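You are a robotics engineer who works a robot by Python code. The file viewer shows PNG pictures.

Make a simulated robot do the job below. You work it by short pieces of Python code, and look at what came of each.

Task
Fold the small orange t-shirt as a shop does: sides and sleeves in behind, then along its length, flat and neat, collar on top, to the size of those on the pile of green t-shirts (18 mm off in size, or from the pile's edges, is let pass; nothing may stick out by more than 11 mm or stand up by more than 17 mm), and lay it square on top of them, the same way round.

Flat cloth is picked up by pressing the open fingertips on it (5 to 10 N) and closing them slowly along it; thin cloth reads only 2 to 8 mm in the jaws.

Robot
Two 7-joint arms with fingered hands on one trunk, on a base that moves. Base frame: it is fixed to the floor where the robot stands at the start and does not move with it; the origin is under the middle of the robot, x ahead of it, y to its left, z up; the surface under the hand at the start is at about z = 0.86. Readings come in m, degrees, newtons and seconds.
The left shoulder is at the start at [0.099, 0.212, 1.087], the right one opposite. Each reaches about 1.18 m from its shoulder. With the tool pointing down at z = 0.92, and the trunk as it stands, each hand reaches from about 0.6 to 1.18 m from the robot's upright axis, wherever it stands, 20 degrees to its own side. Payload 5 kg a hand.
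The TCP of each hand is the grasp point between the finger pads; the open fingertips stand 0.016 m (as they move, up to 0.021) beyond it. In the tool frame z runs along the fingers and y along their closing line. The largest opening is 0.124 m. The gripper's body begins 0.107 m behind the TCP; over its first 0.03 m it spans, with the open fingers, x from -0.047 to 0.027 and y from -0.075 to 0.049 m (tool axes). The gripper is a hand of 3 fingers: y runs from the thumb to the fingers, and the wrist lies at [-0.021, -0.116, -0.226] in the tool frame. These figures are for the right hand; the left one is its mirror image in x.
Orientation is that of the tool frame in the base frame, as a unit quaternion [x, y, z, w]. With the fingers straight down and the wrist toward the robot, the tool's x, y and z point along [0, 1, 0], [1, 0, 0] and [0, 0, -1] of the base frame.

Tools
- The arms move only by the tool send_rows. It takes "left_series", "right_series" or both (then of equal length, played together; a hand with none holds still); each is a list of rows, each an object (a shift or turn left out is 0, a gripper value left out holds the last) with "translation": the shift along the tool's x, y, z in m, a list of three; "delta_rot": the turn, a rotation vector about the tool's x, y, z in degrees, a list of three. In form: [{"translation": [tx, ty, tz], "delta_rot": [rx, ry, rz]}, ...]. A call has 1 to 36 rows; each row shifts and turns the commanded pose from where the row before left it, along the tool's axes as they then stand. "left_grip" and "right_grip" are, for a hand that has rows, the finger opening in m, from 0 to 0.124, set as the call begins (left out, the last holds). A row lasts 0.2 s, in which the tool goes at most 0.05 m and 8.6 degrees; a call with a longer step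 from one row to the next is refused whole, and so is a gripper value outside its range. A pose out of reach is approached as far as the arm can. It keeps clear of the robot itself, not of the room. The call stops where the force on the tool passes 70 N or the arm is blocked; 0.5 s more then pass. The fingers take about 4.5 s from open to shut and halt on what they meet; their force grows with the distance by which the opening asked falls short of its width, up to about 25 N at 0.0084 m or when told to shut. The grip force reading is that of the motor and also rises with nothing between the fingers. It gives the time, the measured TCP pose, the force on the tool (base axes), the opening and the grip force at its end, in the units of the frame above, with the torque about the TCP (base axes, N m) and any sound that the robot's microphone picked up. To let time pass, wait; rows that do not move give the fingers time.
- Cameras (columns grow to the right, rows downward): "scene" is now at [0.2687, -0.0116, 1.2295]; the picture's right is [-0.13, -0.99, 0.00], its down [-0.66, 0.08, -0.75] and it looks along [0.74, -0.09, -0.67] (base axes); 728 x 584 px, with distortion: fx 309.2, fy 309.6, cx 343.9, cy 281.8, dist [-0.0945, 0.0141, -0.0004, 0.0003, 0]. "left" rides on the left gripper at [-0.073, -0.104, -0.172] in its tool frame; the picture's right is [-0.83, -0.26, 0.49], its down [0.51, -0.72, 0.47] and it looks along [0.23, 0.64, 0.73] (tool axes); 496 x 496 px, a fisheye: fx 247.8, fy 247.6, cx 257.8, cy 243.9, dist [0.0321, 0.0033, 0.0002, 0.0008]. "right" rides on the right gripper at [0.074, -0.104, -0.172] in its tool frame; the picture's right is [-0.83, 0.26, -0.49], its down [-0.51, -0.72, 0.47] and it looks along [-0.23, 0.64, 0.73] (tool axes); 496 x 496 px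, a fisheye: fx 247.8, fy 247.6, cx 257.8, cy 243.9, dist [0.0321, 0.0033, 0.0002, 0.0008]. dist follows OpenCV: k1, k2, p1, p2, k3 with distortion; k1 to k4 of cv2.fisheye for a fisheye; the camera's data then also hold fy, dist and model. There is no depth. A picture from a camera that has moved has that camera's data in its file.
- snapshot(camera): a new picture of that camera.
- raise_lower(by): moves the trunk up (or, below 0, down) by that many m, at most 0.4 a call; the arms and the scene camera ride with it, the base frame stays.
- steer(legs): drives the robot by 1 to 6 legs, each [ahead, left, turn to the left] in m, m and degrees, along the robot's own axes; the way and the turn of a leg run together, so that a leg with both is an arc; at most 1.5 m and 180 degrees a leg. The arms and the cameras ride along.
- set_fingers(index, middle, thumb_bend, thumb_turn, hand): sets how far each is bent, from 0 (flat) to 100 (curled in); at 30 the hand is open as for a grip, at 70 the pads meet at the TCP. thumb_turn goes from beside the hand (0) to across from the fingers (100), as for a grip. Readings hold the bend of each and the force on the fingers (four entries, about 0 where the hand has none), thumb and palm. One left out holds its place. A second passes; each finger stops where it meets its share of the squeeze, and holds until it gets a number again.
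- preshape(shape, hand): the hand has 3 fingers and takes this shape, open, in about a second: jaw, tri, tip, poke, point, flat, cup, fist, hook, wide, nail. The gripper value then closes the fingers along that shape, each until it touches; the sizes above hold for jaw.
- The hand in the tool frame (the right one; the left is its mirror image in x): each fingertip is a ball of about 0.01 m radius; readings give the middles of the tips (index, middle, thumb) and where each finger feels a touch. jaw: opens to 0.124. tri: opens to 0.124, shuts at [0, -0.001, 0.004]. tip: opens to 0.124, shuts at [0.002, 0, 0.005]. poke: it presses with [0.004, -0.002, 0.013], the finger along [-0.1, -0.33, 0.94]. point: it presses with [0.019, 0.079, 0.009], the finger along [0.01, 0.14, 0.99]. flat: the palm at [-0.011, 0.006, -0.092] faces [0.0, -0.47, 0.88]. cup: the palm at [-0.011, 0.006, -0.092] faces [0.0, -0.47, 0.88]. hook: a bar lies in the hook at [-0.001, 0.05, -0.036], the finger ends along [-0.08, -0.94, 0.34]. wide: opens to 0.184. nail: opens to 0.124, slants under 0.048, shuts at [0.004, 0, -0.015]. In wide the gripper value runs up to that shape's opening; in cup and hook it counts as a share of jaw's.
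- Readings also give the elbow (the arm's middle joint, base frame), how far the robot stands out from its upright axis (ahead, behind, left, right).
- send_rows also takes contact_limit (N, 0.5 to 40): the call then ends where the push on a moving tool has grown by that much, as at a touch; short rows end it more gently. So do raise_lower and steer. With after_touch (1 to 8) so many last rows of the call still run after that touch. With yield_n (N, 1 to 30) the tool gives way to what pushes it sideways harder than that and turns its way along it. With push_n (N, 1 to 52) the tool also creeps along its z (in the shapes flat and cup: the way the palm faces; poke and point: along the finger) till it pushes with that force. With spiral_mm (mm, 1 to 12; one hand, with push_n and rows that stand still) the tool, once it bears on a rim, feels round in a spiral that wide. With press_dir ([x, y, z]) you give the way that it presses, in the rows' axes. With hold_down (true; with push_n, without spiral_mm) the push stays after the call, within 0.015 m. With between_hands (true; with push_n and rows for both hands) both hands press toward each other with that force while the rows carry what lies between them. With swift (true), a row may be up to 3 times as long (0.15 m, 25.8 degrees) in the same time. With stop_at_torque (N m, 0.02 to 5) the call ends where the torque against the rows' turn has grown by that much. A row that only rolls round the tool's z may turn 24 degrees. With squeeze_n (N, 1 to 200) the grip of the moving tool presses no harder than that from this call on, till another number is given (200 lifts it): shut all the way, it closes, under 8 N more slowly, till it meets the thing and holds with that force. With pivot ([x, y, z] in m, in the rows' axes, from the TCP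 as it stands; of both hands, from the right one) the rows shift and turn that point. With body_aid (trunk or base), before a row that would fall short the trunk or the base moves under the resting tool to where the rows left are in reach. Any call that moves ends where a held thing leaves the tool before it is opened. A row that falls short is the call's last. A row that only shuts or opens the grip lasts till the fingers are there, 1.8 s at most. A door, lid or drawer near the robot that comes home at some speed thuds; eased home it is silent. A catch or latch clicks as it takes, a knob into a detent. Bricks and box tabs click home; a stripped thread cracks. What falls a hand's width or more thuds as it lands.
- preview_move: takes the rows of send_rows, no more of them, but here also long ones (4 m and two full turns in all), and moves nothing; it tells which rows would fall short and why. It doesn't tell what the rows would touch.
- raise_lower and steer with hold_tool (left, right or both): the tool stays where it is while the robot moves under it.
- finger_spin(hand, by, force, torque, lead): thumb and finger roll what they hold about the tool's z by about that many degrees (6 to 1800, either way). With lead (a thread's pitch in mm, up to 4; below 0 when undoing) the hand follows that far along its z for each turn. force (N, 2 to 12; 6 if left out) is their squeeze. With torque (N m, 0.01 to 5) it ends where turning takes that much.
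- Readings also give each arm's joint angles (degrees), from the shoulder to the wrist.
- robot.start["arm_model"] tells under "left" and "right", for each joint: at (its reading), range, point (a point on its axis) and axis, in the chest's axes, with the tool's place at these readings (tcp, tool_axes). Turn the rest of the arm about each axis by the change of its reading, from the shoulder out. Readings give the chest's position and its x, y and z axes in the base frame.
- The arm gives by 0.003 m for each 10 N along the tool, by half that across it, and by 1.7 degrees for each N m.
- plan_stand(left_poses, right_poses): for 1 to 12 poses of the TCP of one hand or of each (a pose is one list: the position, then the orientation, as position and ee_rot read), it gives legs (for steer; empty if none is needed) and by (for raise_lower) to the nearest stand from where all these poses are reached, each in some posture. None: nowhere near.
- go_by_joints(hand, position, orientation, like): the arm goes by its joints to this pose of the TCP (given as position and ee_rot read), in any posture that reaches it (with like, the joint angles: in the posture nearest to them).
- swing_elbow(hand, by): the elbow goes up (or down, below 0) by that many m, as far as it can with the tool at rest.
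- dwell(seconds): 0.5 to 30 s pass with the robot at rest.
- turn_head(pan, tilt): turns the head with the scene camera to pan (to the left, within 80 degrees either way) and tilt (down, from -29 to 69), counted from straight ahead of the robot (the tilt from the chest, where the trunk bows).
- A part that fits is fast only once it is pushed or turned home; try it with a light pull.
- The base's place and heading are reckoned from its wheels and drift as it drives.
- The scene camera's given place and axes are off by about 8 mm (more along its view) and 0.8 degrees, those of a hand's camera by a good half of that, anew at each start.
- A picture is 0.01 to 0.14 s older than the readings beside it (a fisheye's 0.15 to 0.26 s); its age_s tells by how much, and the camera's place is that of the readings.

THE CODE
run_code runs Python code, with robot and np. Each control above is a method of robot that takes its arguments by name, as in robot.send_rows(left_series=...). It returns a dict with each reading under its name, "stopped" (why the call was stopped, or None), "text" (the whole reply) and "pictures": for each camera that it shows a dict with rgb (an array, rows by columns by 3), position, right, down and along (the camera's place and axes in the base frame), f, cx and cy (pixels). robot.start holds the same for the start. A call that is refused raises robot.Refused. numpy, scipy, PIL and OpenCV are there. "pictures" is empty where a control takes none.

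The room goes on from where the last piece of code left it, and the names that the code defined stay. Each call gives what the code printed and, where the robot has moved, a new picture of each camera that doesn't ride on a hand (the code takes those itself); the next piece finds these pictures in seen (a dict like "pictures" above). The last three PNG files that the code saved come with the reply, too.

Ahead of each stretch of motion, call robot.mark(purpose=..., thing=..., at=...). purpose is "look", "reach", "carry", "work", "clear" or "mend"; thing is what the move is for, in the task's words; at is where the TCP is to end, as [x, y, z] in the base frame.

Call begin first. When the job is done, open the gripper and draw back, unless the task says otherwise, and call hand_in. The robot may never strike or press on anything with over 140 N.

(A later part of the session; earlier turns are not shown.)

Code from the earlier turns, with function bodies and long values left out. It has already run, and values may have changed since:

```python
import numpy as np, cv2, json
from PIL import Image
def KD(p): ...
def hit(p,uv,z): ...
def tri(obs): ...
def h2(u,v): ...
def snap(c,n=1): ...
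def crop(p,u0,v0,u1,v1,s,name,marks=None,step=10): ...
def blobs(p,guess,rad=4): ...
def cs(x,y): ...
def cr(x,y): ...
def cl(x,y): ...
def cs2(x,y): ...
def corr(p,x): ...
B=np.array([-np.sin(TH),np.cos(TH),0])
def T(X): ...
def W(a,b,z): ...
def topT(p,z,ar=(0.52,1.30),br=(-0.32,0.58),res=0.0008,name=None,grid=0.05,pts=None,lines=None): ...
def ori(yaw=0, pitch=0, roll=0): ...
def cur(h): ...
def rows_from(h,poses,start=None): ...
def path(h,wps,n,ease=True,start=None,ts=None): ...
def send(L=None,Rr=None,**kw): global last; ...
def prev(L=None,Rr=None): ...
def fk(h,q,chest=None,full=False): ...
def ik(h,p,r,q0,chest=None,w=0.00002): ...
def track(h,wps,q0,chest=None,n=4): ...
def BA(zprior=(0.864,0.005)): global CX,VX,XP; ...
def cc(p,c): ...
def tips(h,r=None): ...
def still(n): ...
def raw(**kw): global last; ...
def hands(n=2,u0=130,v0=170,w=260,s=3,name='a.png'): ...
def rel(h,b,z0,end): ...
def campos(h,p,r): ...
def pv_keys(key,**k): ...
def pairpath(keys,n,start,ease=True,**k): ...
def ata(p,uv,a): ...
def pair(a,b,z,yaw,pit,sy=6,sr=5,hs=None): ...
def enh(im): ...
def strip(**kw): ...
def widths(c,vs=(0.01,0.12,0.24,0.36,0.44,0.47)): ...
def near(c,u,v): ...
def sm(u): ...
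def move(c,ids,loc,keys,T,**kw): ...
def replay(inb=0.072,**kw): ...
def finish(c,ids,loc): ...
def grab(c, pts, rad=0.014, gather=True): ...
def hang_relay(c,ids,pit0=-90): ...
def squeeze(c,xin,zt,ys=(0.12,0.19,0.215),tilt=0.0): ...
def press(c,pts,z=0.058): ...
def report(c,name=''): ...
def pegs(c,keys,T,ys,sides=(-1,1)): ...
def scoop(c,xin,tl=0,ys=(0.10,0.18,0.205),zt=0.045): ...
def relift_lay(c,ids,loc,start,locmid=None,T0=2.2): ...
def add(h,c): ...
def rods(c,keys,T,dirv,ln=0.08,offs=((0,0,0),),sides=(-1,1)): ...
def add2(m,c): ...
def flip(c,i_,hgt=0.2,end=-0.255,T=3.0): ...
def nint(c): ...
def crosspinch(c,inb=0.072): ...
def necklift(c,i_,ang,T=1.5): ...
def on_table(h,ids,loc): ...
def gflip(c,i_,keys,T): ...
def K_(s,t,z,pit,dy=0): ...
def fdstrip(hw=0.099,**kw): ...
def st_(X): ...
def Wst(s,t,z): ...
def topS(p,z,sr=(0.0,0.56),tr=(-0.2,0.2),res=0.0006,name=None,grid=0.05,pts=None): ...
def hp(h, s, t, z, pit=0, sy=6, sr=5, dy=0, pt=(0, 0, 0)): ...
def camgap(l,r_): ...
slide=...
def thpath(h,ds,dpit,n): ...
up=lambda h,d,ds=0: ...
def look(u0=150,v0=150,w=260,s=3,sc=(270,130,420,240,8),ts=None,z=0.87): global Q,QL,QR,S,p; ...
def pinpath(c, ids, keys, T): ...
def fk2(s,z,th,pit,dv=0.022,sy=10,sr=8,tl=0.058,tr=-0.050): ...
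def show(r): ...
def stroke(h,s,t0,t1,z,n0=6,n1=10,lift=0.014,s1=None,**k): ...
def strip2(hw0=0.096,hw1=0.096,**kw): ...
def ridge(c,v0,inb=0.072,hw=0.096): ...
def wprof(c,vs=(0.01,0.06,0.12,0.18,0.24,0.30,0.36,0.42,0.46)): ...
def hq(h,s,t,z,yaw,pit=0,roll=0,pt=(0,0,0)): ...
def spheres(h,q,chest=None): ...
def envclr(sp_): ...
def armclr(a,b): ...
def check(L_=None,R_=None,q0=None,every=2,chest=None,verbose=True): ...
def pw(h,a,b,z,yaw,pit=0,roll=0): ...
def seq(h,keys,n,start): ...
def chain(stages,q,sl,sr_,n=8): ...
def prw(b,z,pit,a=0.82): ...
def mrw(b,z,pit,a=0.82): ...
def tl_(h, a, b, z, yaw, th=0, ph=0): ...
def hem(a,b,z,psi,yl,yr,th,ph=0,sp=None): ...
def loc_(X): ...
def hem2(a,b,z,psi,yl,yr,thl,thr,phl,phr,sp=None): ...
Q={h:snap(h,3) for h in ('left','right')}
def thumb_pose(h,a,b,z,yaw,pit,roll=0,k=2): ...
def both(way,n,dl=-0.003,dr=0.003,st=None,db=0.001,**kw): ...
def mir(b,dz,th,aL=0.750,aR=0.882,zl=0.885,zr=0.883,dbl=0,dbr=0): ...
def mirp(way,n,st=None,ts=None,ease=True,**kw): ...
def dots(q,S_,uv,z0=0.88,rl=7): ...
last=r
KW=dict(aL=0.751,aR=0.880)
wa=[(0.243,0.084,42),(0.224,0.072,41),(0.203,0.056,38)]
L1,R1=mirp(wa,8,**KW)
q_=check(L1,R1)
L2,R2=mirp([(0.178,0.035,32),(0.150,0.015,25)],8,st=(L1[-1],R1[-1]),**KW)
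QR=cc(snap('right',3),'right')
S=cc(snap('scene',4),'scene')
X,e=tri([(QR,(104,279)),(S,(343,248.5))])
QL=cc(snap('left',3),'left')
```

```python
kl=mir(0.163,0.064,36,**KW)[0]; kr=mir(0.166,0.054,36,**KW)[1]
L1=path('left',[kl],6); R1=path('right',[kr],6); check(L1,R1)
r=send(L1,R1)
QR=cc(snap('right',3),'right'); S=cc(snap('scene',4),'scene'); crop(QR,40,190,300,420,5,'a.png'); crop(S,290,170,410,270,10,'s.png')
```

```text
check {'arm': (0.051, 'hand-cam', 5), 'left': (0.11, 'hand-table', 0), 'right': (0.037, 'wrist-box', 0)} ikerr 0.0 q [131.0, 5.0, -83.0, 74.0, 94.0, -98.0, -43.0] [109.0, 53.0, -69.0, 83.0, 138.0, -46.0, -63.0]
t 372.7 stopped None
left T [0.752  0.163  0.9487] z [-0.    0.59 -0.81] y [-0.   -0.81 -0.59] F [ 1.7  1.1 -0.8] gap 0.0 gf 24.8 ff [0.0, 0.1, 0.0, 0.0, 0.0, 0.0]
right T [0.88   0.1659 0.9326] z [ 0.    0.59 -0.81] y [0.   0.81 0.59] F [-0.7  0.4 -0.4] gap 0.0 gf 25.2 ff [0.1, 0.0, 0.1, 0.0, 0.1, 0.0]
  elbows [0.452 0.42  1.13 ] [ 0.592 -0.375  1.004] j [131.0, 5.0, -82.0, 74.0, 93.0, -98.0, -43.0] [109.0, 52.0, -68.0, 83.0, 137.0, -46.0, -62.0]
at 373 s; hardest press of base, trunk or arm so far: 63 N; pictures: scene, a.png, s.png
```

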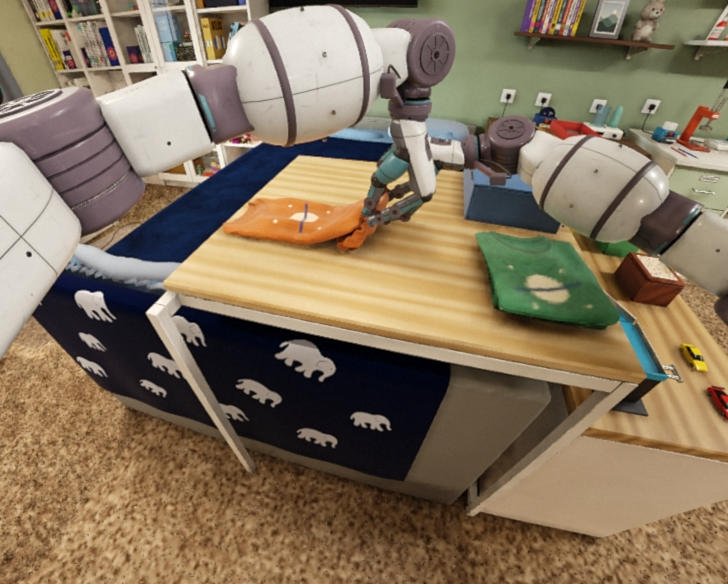

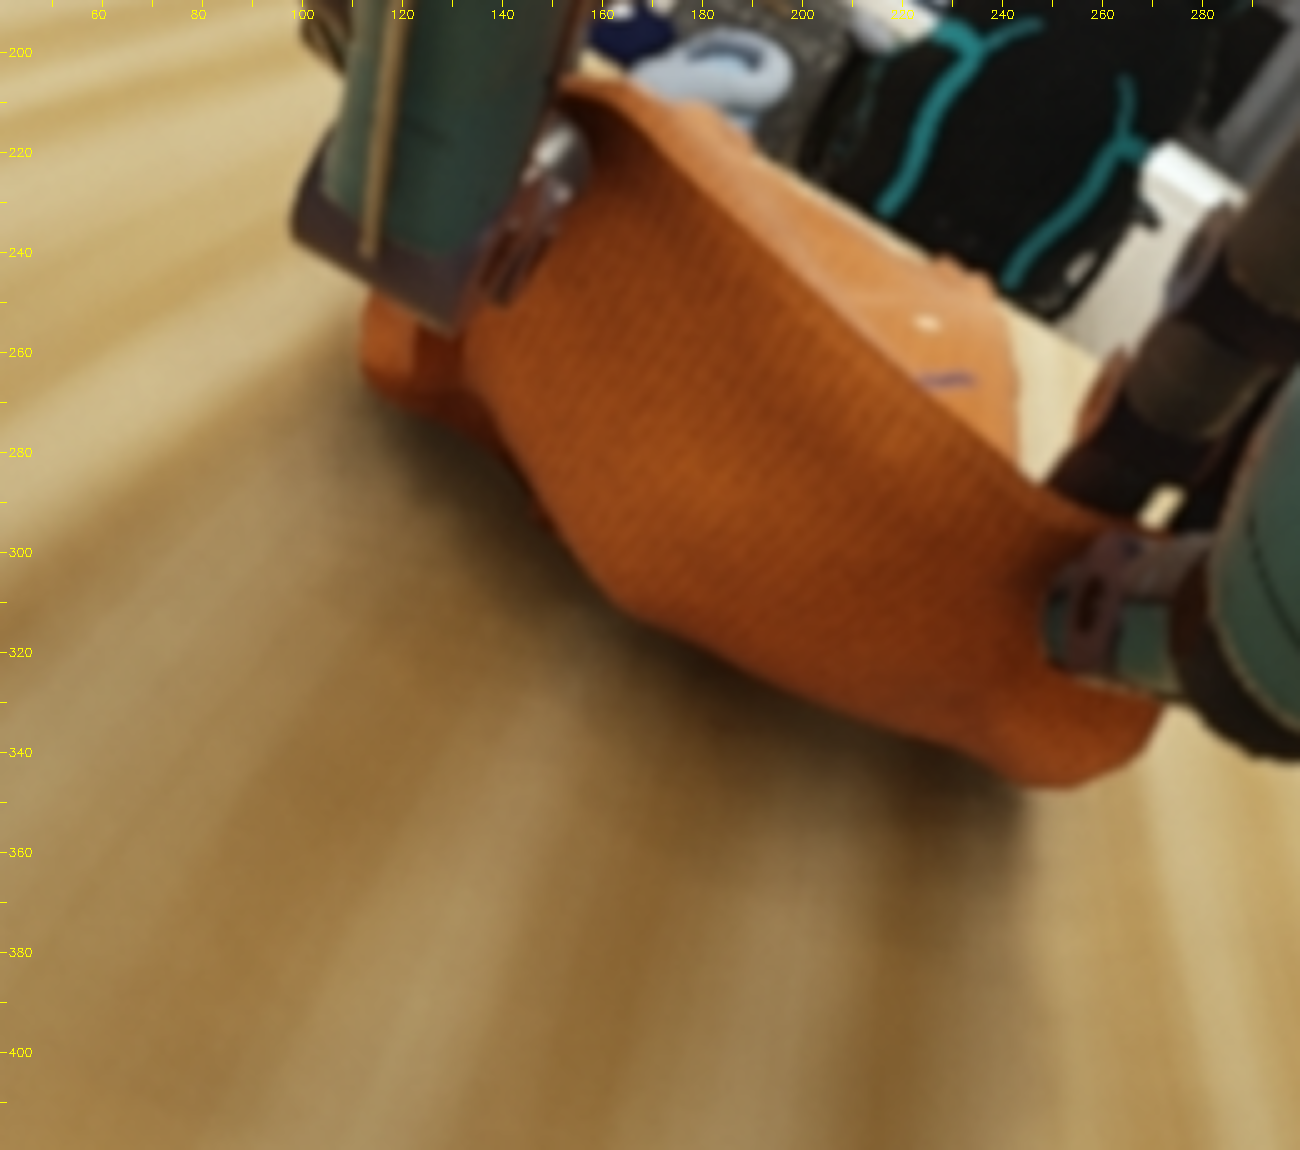

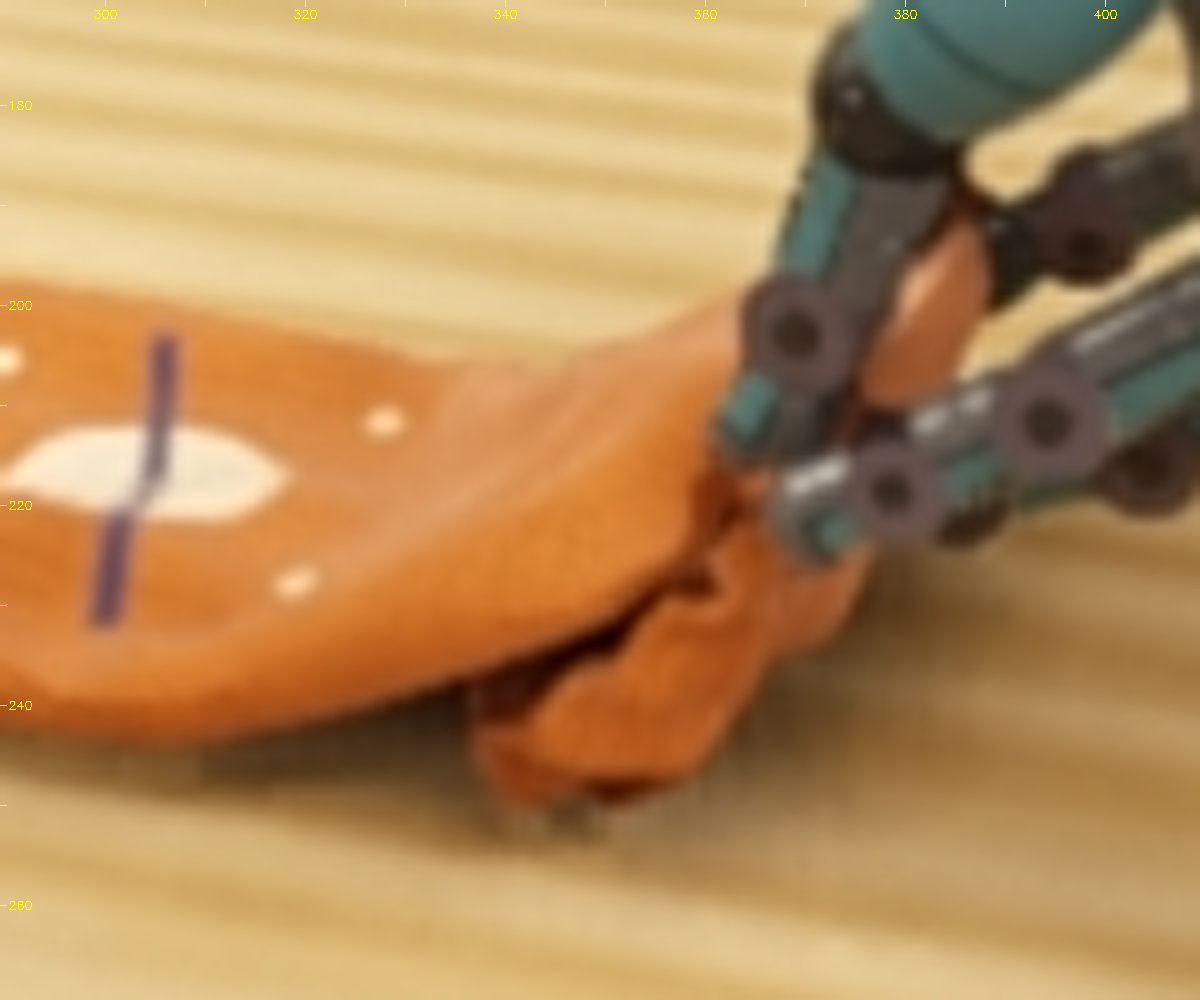

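```python
L1=path('left',[mir(0.140,0.046,33,**KW)[0],mir(0.132,0.017,26,**KW)[0]],8); R1=path('right',[mir(0.144,0.038,33,**KW)[1],mir(0.134,0.016,26,**KW)[1]],8); check(L1,R1)
r=send(L1,R1)
QR=cc(snap('right',3),'right'); S=cc(snap('scene',4),'scene'); crop(QR,40,190,300,420,5,'a.png'); crop(S,290,170,410,270,10,'s.png')
QL=cc(snap('left',3),'left'); crop(QL,120,200,400,496,4,'b.png')
```

```text
check {'arm': (0.05, 'hand-cam', 2), 'left': (0.085, 'hand-pile', 7), 'right': (0.039, 'hand-box', 7)} ikerr 0.0 q [125.0, 6.0, -80.0, 76.0, 94.0, -91.0, -42.0] [112.0, 54.0, -74.0, 83.0, 130.0, -50.0, -58.0]
t 374.9 stopped None
left T [0.7509 0.1319 0.9024] z [-0.    0.43 -0.9 ] y [ 0.   -0.9  -0.43] F [1.9 0.9 0. ] gap 0.0 gf 25.2 ff [0.1, 0.1, 0.0, 0.0, 0.0, 0.0]
right T [0.8803 0.1339 0.8959] z [ 0.    0.44 -0.9 ] y [-0.    0.9   0.44] F [-0.6  0.7 -0.3] gap 0.0 gf 25.0 ff [0.0, 0.0, 0.0, 0.0, 0.0, 0.0]
  elbows [0.448 0.432 1.087] [ 0.591 -0.383  1.024] j [125.0, 6.0, -80.0, 76.0, 95.0, -91.0, -42.0] [113.0, 54.0, -74.0, 83.0, 131.0, -50.0, -58.0]
at 375 s; hardest press of base, trunk or arm so far: 63 N; pictures: scene, a.png, s.png, b.png
```

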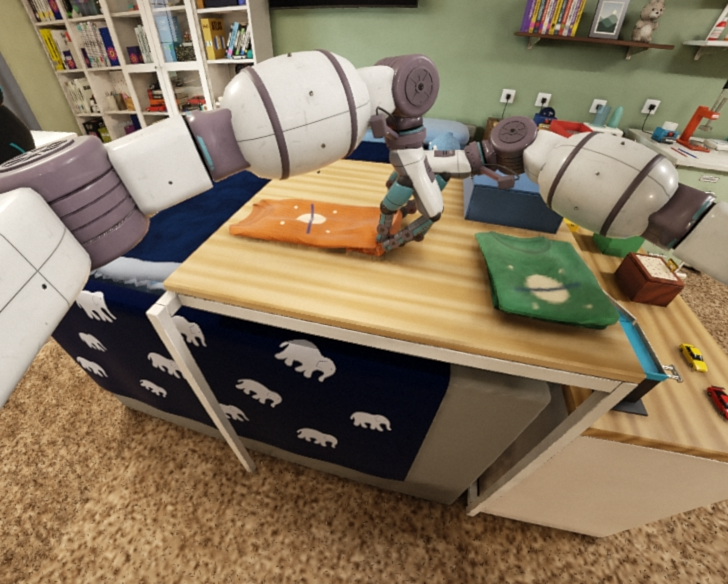

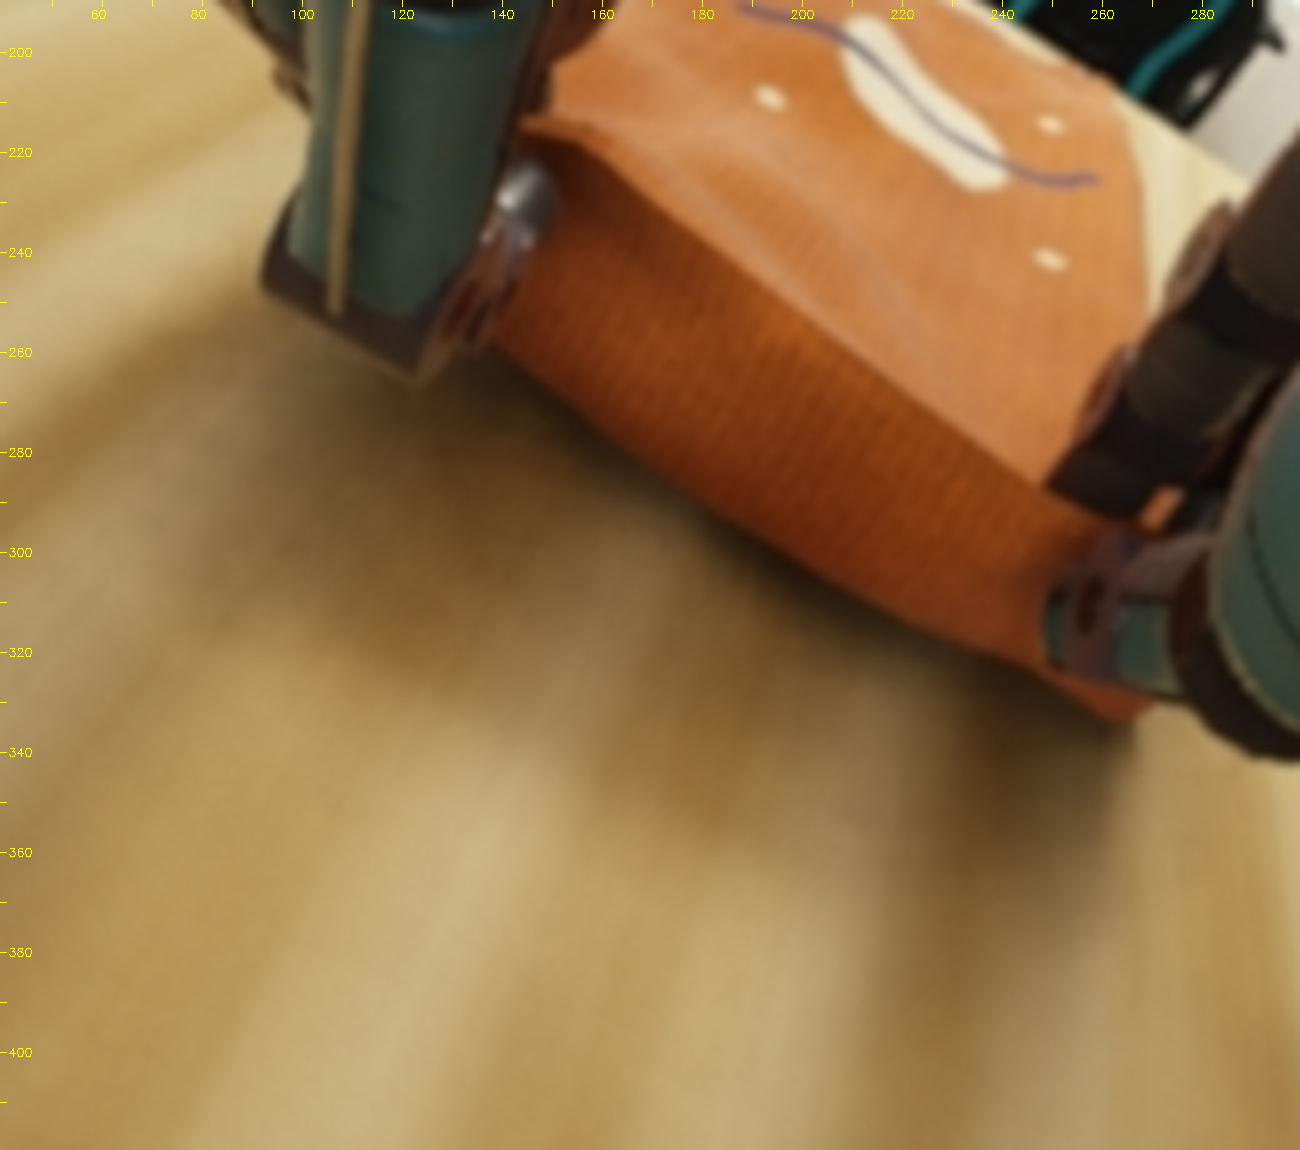

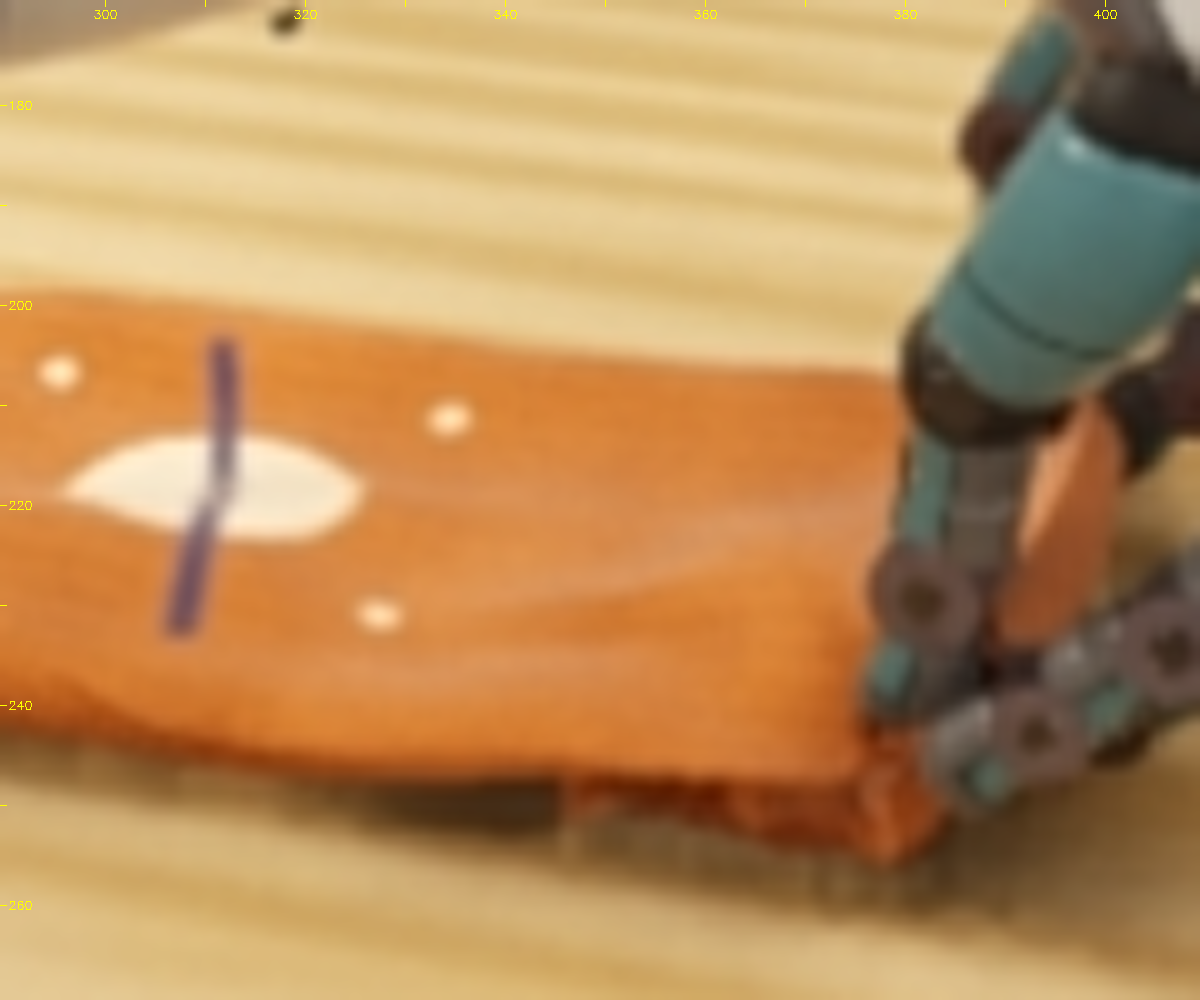

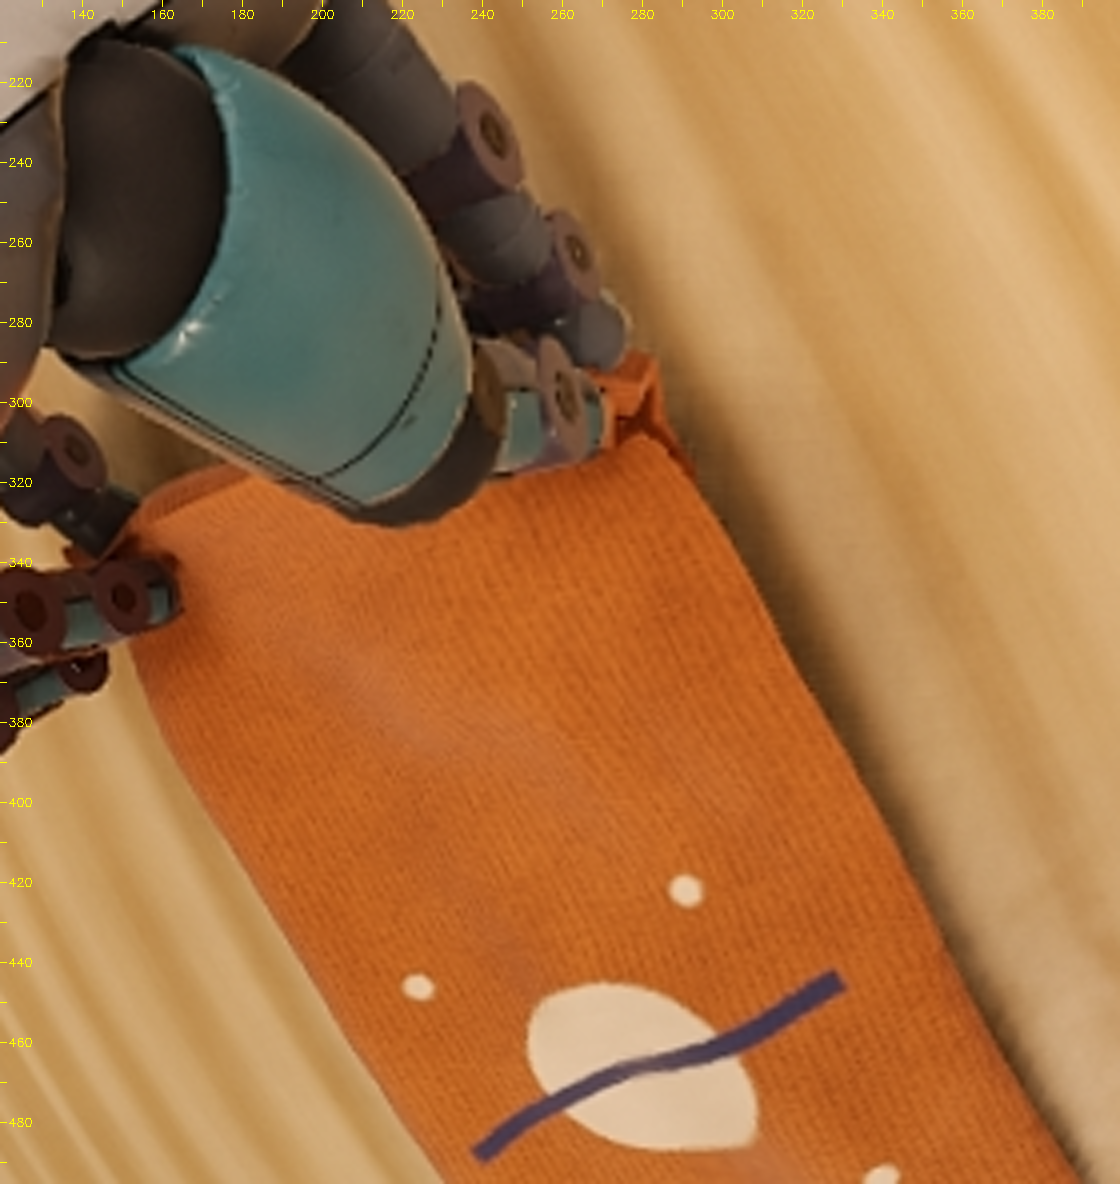

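```python
La,Ra=mirp([(0.130,0.019,18),(0.124,0.036,11),(0.145,0.068,5),(0.245,0.058,0)],15,ts=[0.27,0.48,0.68,1.0],ease=False,**KW); La=[cur('left')]*2+La; Ra=[cur('right')]*2+Ra; check(La,Ra)
robot.mark(purpose='reach',thing='orange t-shirt: side edges at half its length',at=W(0.751,0.245,0.885).tolist())
r=send(La,Ra,left_grip=0.043,right_grip=0.043)
look(60,100,396,2,sc=(220,150,430,280,7))
pts=np.vstack([T(tips(h)) for h in Q]); print(pts.round(3))
Image.fromarray(np.hstack([enh(topT(q,0.880,(0.69,0.95),(0.08,0.44),0.0004,grid=0.02,pts=pts)) for q in (QL,QR)])).save('b.png')
```

```text
check {'arm': (0.051, 'hand-hand', 16), 'left': (0.086, 'hand-pile', 0), 'right': (0.04, 'hand-box', 0)} ikerr 0.0 q [118.0, 20.0, -66.0, 75.0, 109.0, -89.0, -57.0] [130.0, 35.0, -88.0, 72.0, 112.0, -64.0, -35.0]
t 379.8 stopped None
left T [0.7511 0.2446 0.9431] z [-0.  0. -1.] y [ 0. -1. -0.] F [ 0.8  0.3 -0.1] gap 0.0422 gf 0.0 ff [0.1, 0.1, 0.0, 0.0, 0.0, 0.0]
right T [0.8802 0.2452 0.9364] z [-0.01  0.   -1.  ] y [0. 1. 0.] F [ 0.4  0.7 -0.3] gap 0.0413 gf 0.1 ff [0.0, 0.0, 0.0, 0.0, 0.0, 0.0]
  elbows [0.384 0.532 1.038] [ 0.646 -0.229  1.119] j [118.0, 20.0, -66.0, 75.0, 109.0, -89.0, -56.0] [131.0, 35.0, -88.0, 72.0, 113.0, -64.0, -35.0]
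[[0.744 0.213 0.939]
 [0.768 0.214 0.938]
 [0.75  0.278 0.939]
 [0.872 0.276 0.932]
 [0.896 0.277 0.931]
 [0.88  0.213 0.932]]
at 380 s; hardest press of base, trunk or arm so far: 63 N; pictures: scene, a.png, s.png, b.png
```

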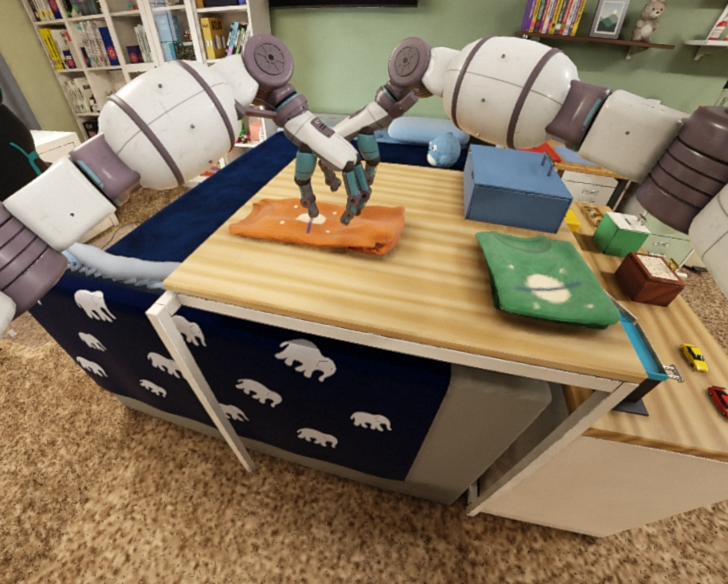

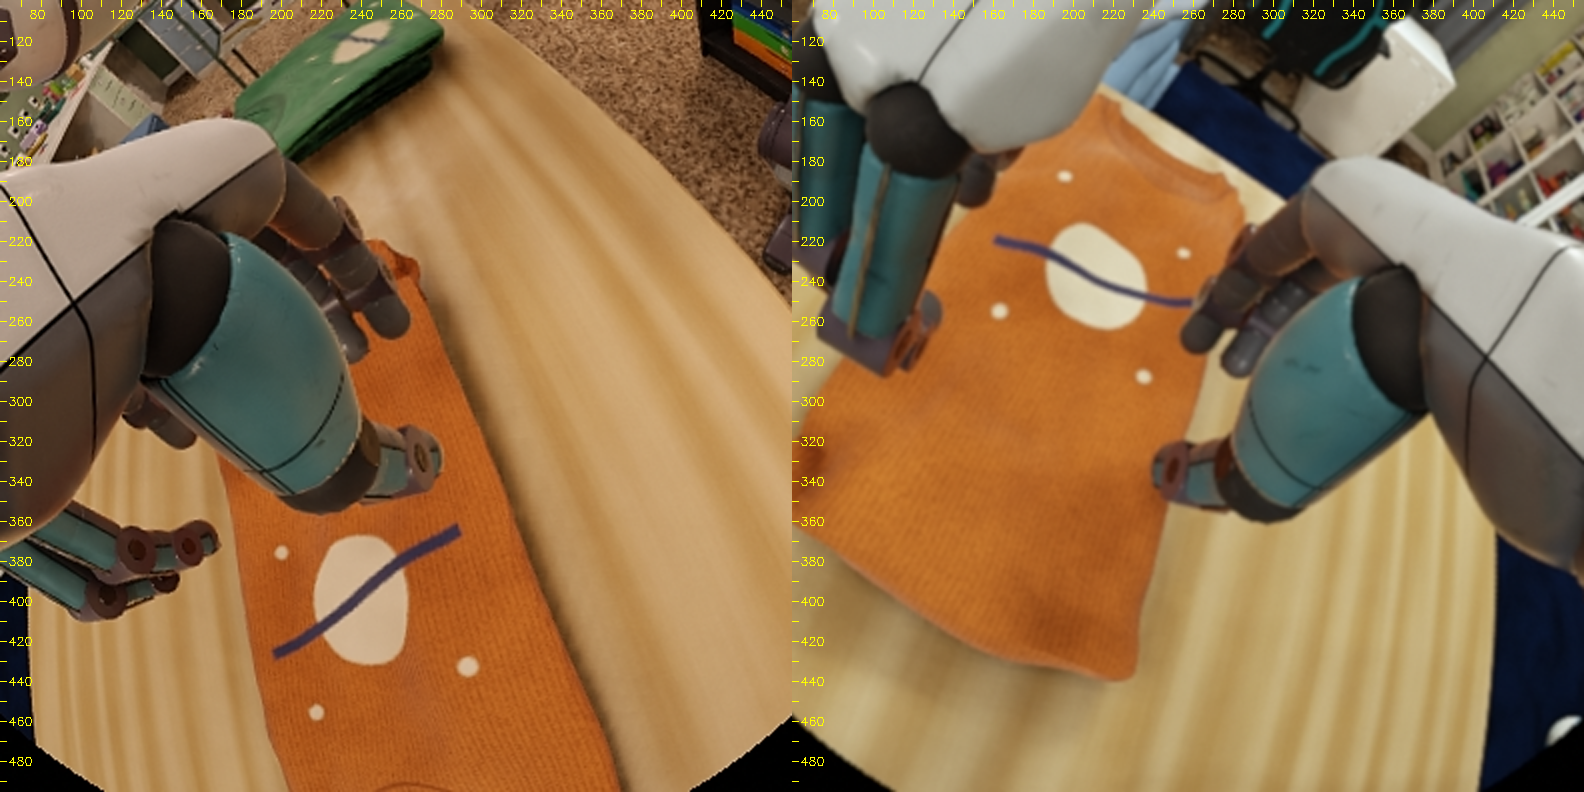

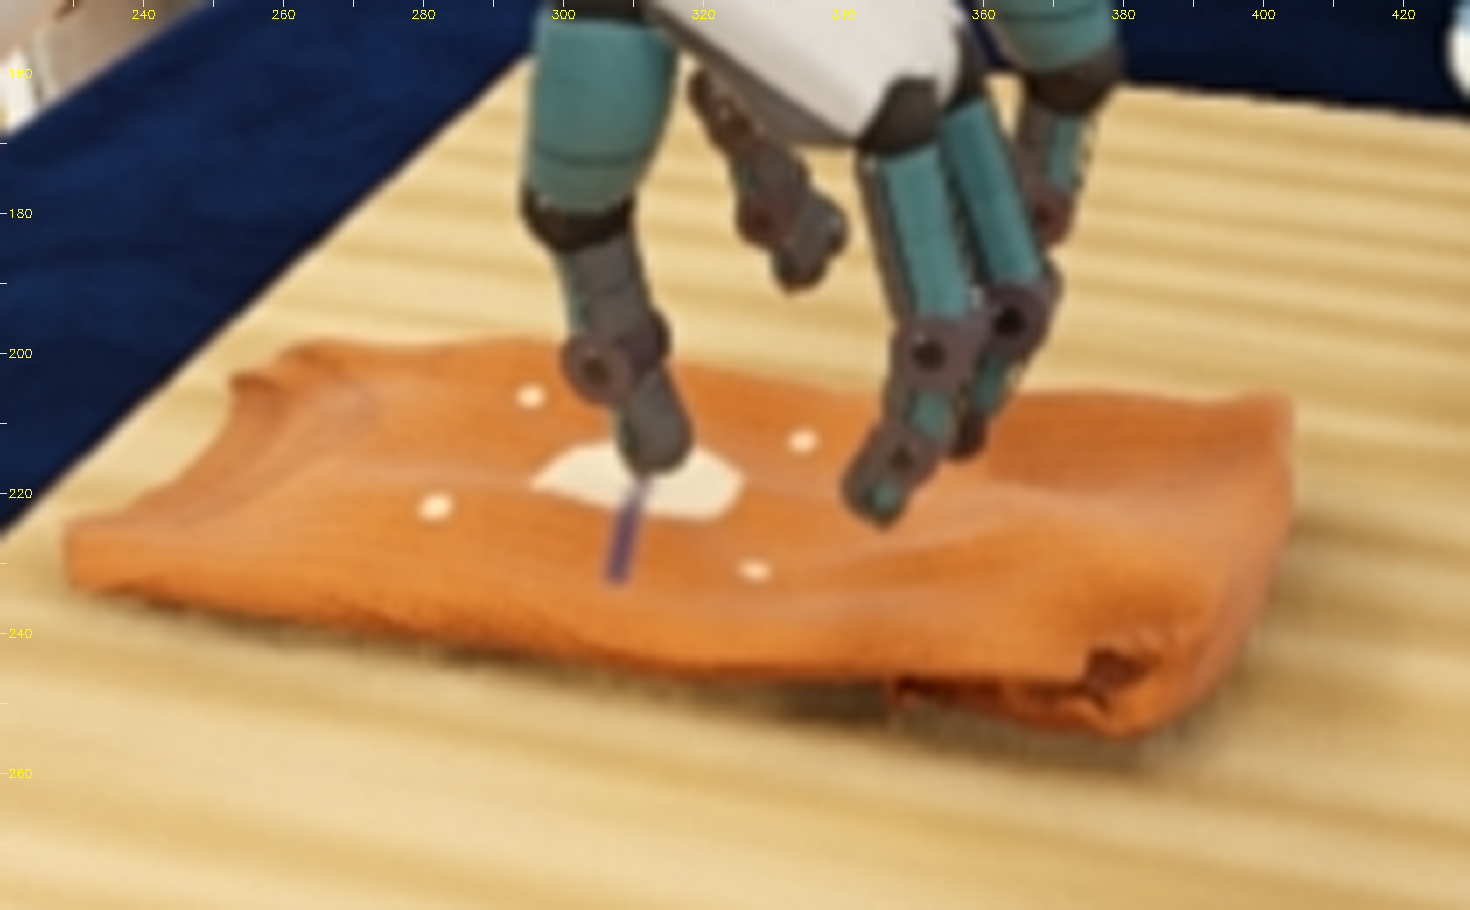

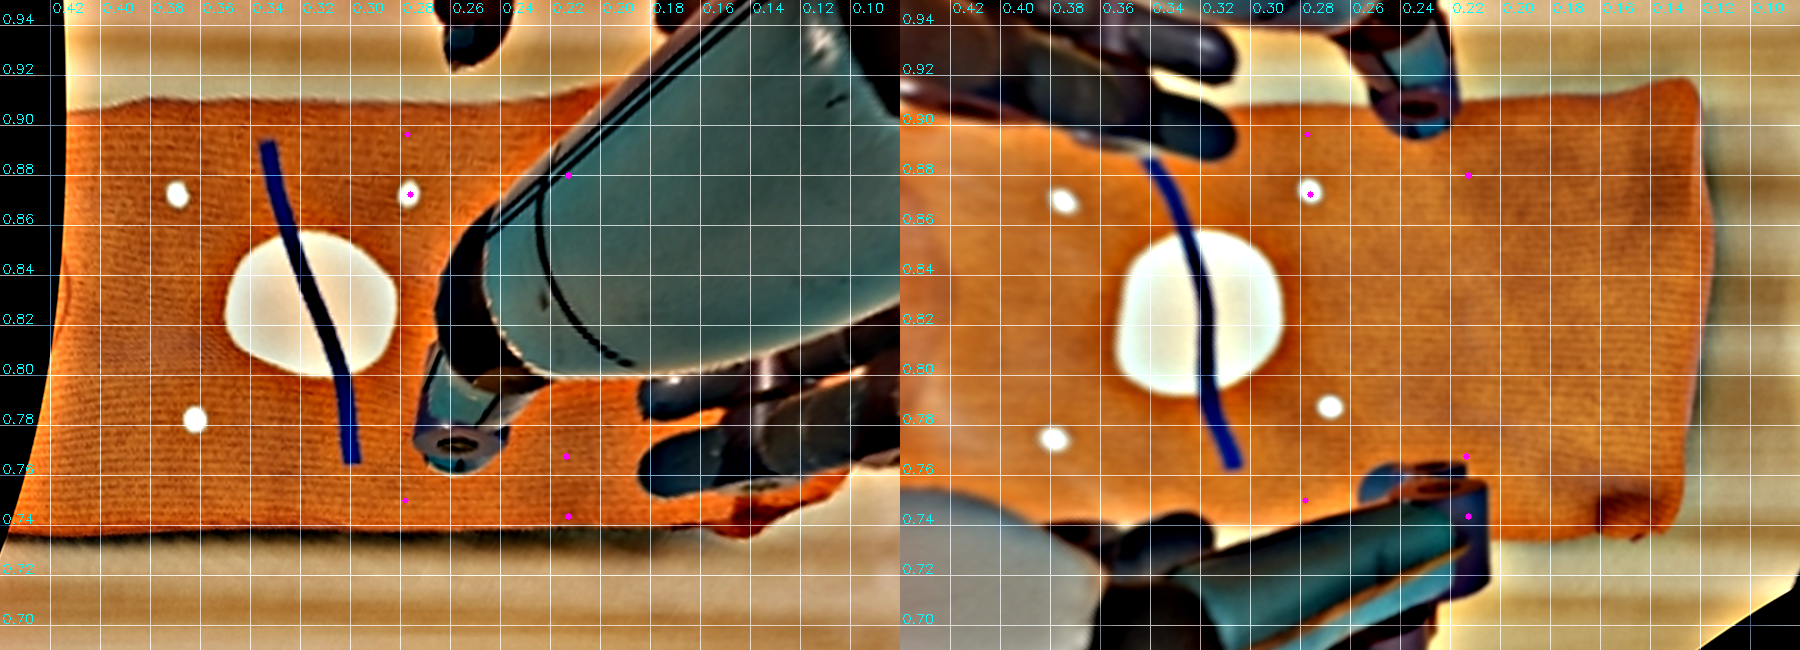

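```python
KW=dict(aL=0.755,aR=0.880)
L_,R_=mirp([(0.255,0.004,0)],6,**KW); check(L_,R_)
r=send(L_,R_)
r=raw(left_series=still(7),right_series=still(7),push_n=8)
print(np.vstack([T(tips(h)) for h in ('left','right')]).round(4))
look(130,180,300,3,sc=(250,150,430,280,7))
```

```text
check {'arm': (0.047, 'hand-hand', 5), 'left': (0.073, 'thumb-table', 5), 'right': (0.067, 'thumb-table', 5)} ikerr 0.0 q [115.0, 21.0, -67.0, 74.0, 107.0, -87.0, -60.0] [127.0, 34.0, -89.0, 72.0, 111.0, -60.0, -36.0]
t 381.6 stopped None
left T [0.7552 0.2547 0.8888] z [ 0.  0. -1.] y [-0. -1.  0.] F [0.6 0.  0.5] gap 0.0422 gf 0.1 ff [0.0, 0.0, 0.0, 0.1, 0.0, 0.0]
right T [0.8805 0.255  0.8835] z [ 0.01 -0.   -1.  ] y [ 0.  1. -0.] F [ 0.2  0.6 -0.6] gap 0.0413 gf 0.1 ff [0.0, 0.0, 0.1, 0.0, 0.0, 0.0]
  elbows [0.378 0.535 1.012] [ 0.647 -0.223  1.094] j [115.0, 21.0, -67.0, 74.0, 107.0, -86.0, -60.0] [127.0, 34.0, -88.0, 72.0, 110.0, -60.0, -35.0]
t 383.5 stopped None
left T [0.7543 0.2544 0.8824] z [ 0.01 -0.   -1.  ] y [ 0. -1.  0.] F [ 1.5 -0.9  7. ] gap 0.0429 gf 0.0 ff [0.0, 0.0, 0.0, 0.1, 0.1, 0.0]
right T [0.8795 0.255  0.8759] z [ 0.01 -0.   -1.  ] y [ 0.  1. -0.] F [0.3 0.4 5.8] gap 0.0442 gf 0.1 ff [0.0, 0.0, 0.1, 0.0, 0.0, 0.0]
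  elbows [0.376 0.535 1.006] [ 0.647 -0.223  1.088] j [114.0, 21.0, -67.0, 74.0, 107.0, -86.0, -60.0] [126.0, 34.0, -88.0, 72.0, 109.0, -60.0, -35.0]
[[0.7469 0.2224 0.8783]
 [0.7708 0.2239 0.8785]
 [0.7534 0.2875 0.8783]
 [0.8717 0.2858 0.8713]
 [0.8953 0.2868 0.871 ]
 [0.8797 0.2221 0.8723]]
at 386 s; hardest press of base, trunk or arm so far: 63 N; pictures: scene, a.png, s.png
```

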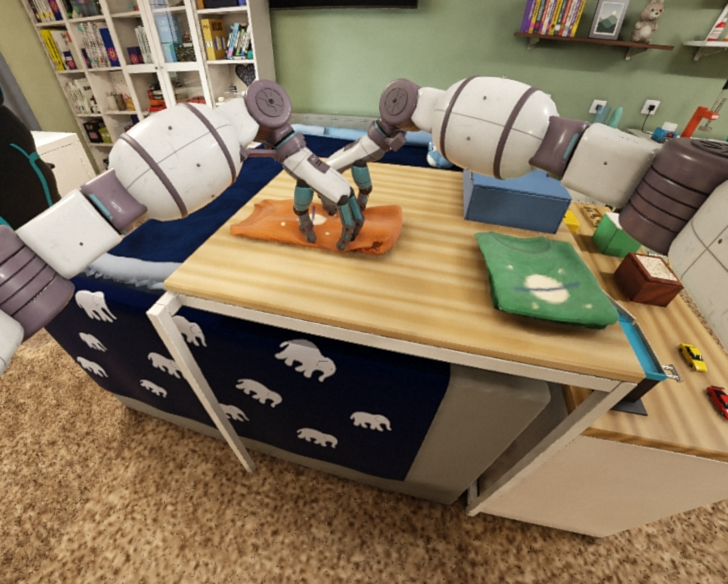

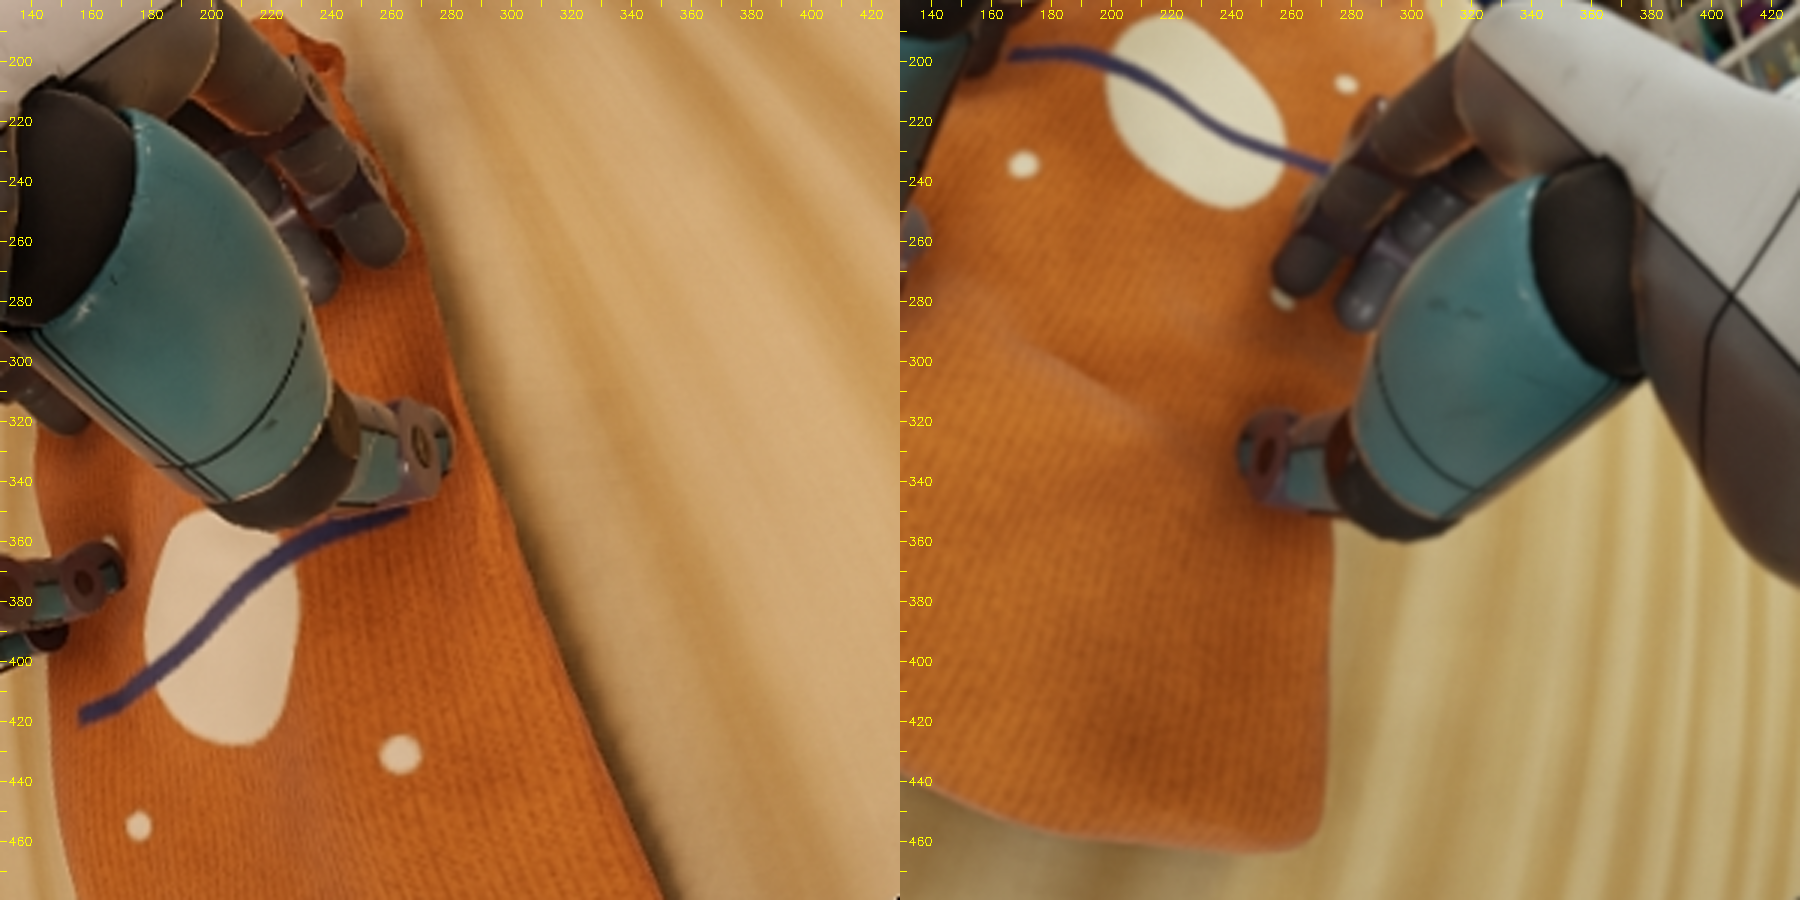

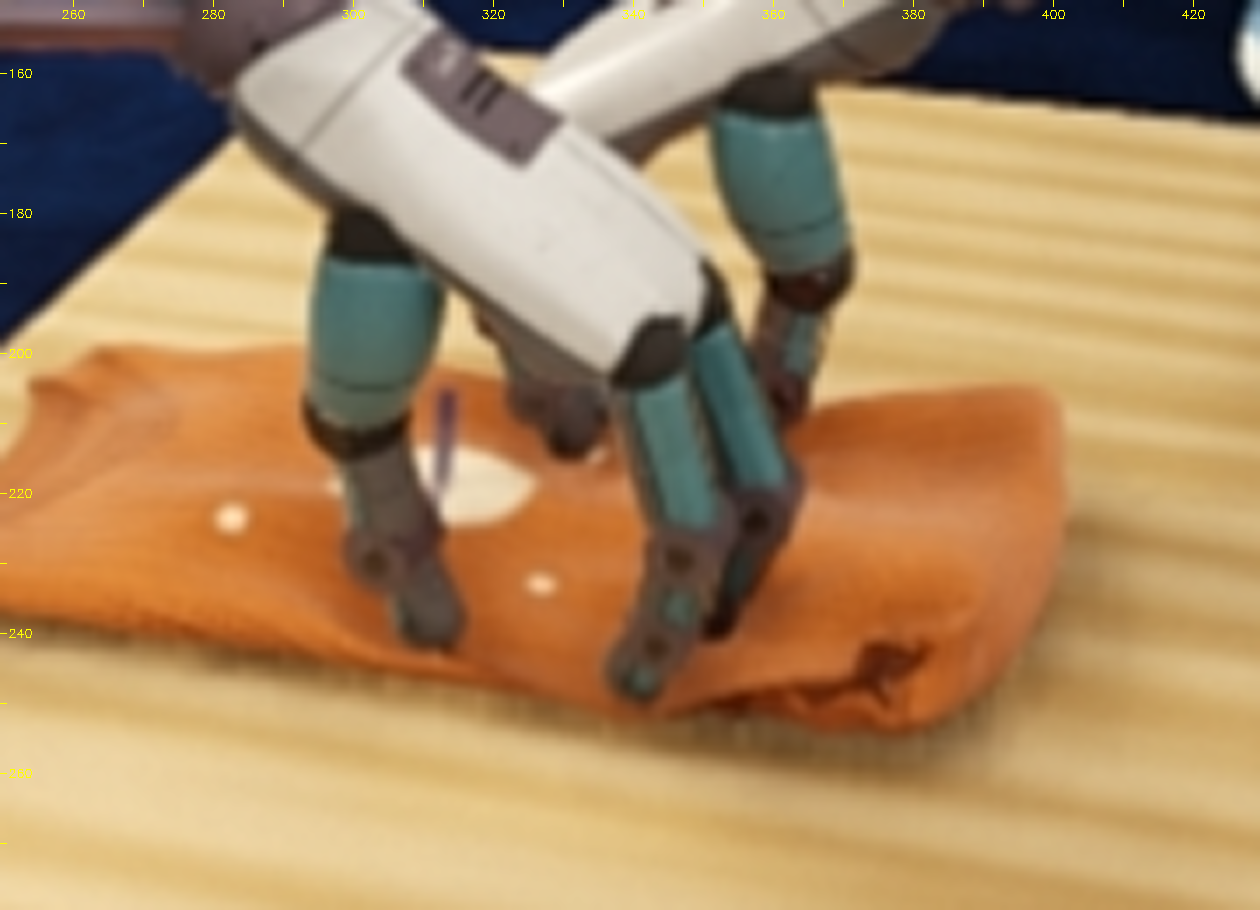

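```python
robot.mark(purpose='work',thing='orange t-shirt: pinch across the strip at half its length',at=W(0.755,0.276,0.881).tolist())
r=raw(left_series=slide('left',B*0.021,9)+still(3),right_series=slide('right',B*0.021,9)+still(3),push_n=8,left_grip=0.0,right_grip=0.0)
print(last['left_fingertips'],last['right_fingertips'])
look(100,150,330,2,sc=(250,150,430,280,7))
```

```text
t 389.3 stopped None
left T [0.7539 0.2755 0.8812] z [ 0.01 -0.   -1.  ] y [-0. -1.  0.] F [1.2 0.5 6.7] gap 0.0 gf 24.9 ff [0.1, 0.0, 0.0, 0.0, 0.1, 0.0]
right T [0.8794 0.275  0.8753] z [ 0.01  0.   -1.  ] y [0. 1. 0.] F [ 1.3 -1.9  9. ] gap 0.009 gf 25.2 ff [0.0, 0.0, 0.0, 0.0, 0.0, 0.0]
  elbows [0.371 0.541 1.006] [ 0.649 -0.206  1.086] j [114.0, 22.0, -67.0, 74.0, 107.0, -87.0, -62.0] [126.0, 32.0, -88.0, 70.0, 109.0, -60.0, -35.0]
[[-0.0062, 0.0031, 0.0049], [0.0158, 0.0079, 0.0041], [0.0053, -0.0112, 0.0031]] [[0.0101, 0.0129, 0.0059], [-0.0159, 0.0126, 0.0047], [0.0024, -0.01, 0.0016]]
at 389 s; hardest press of base, trunk or arm so far: 63 N; pictures: scene, a.png, s.png
```

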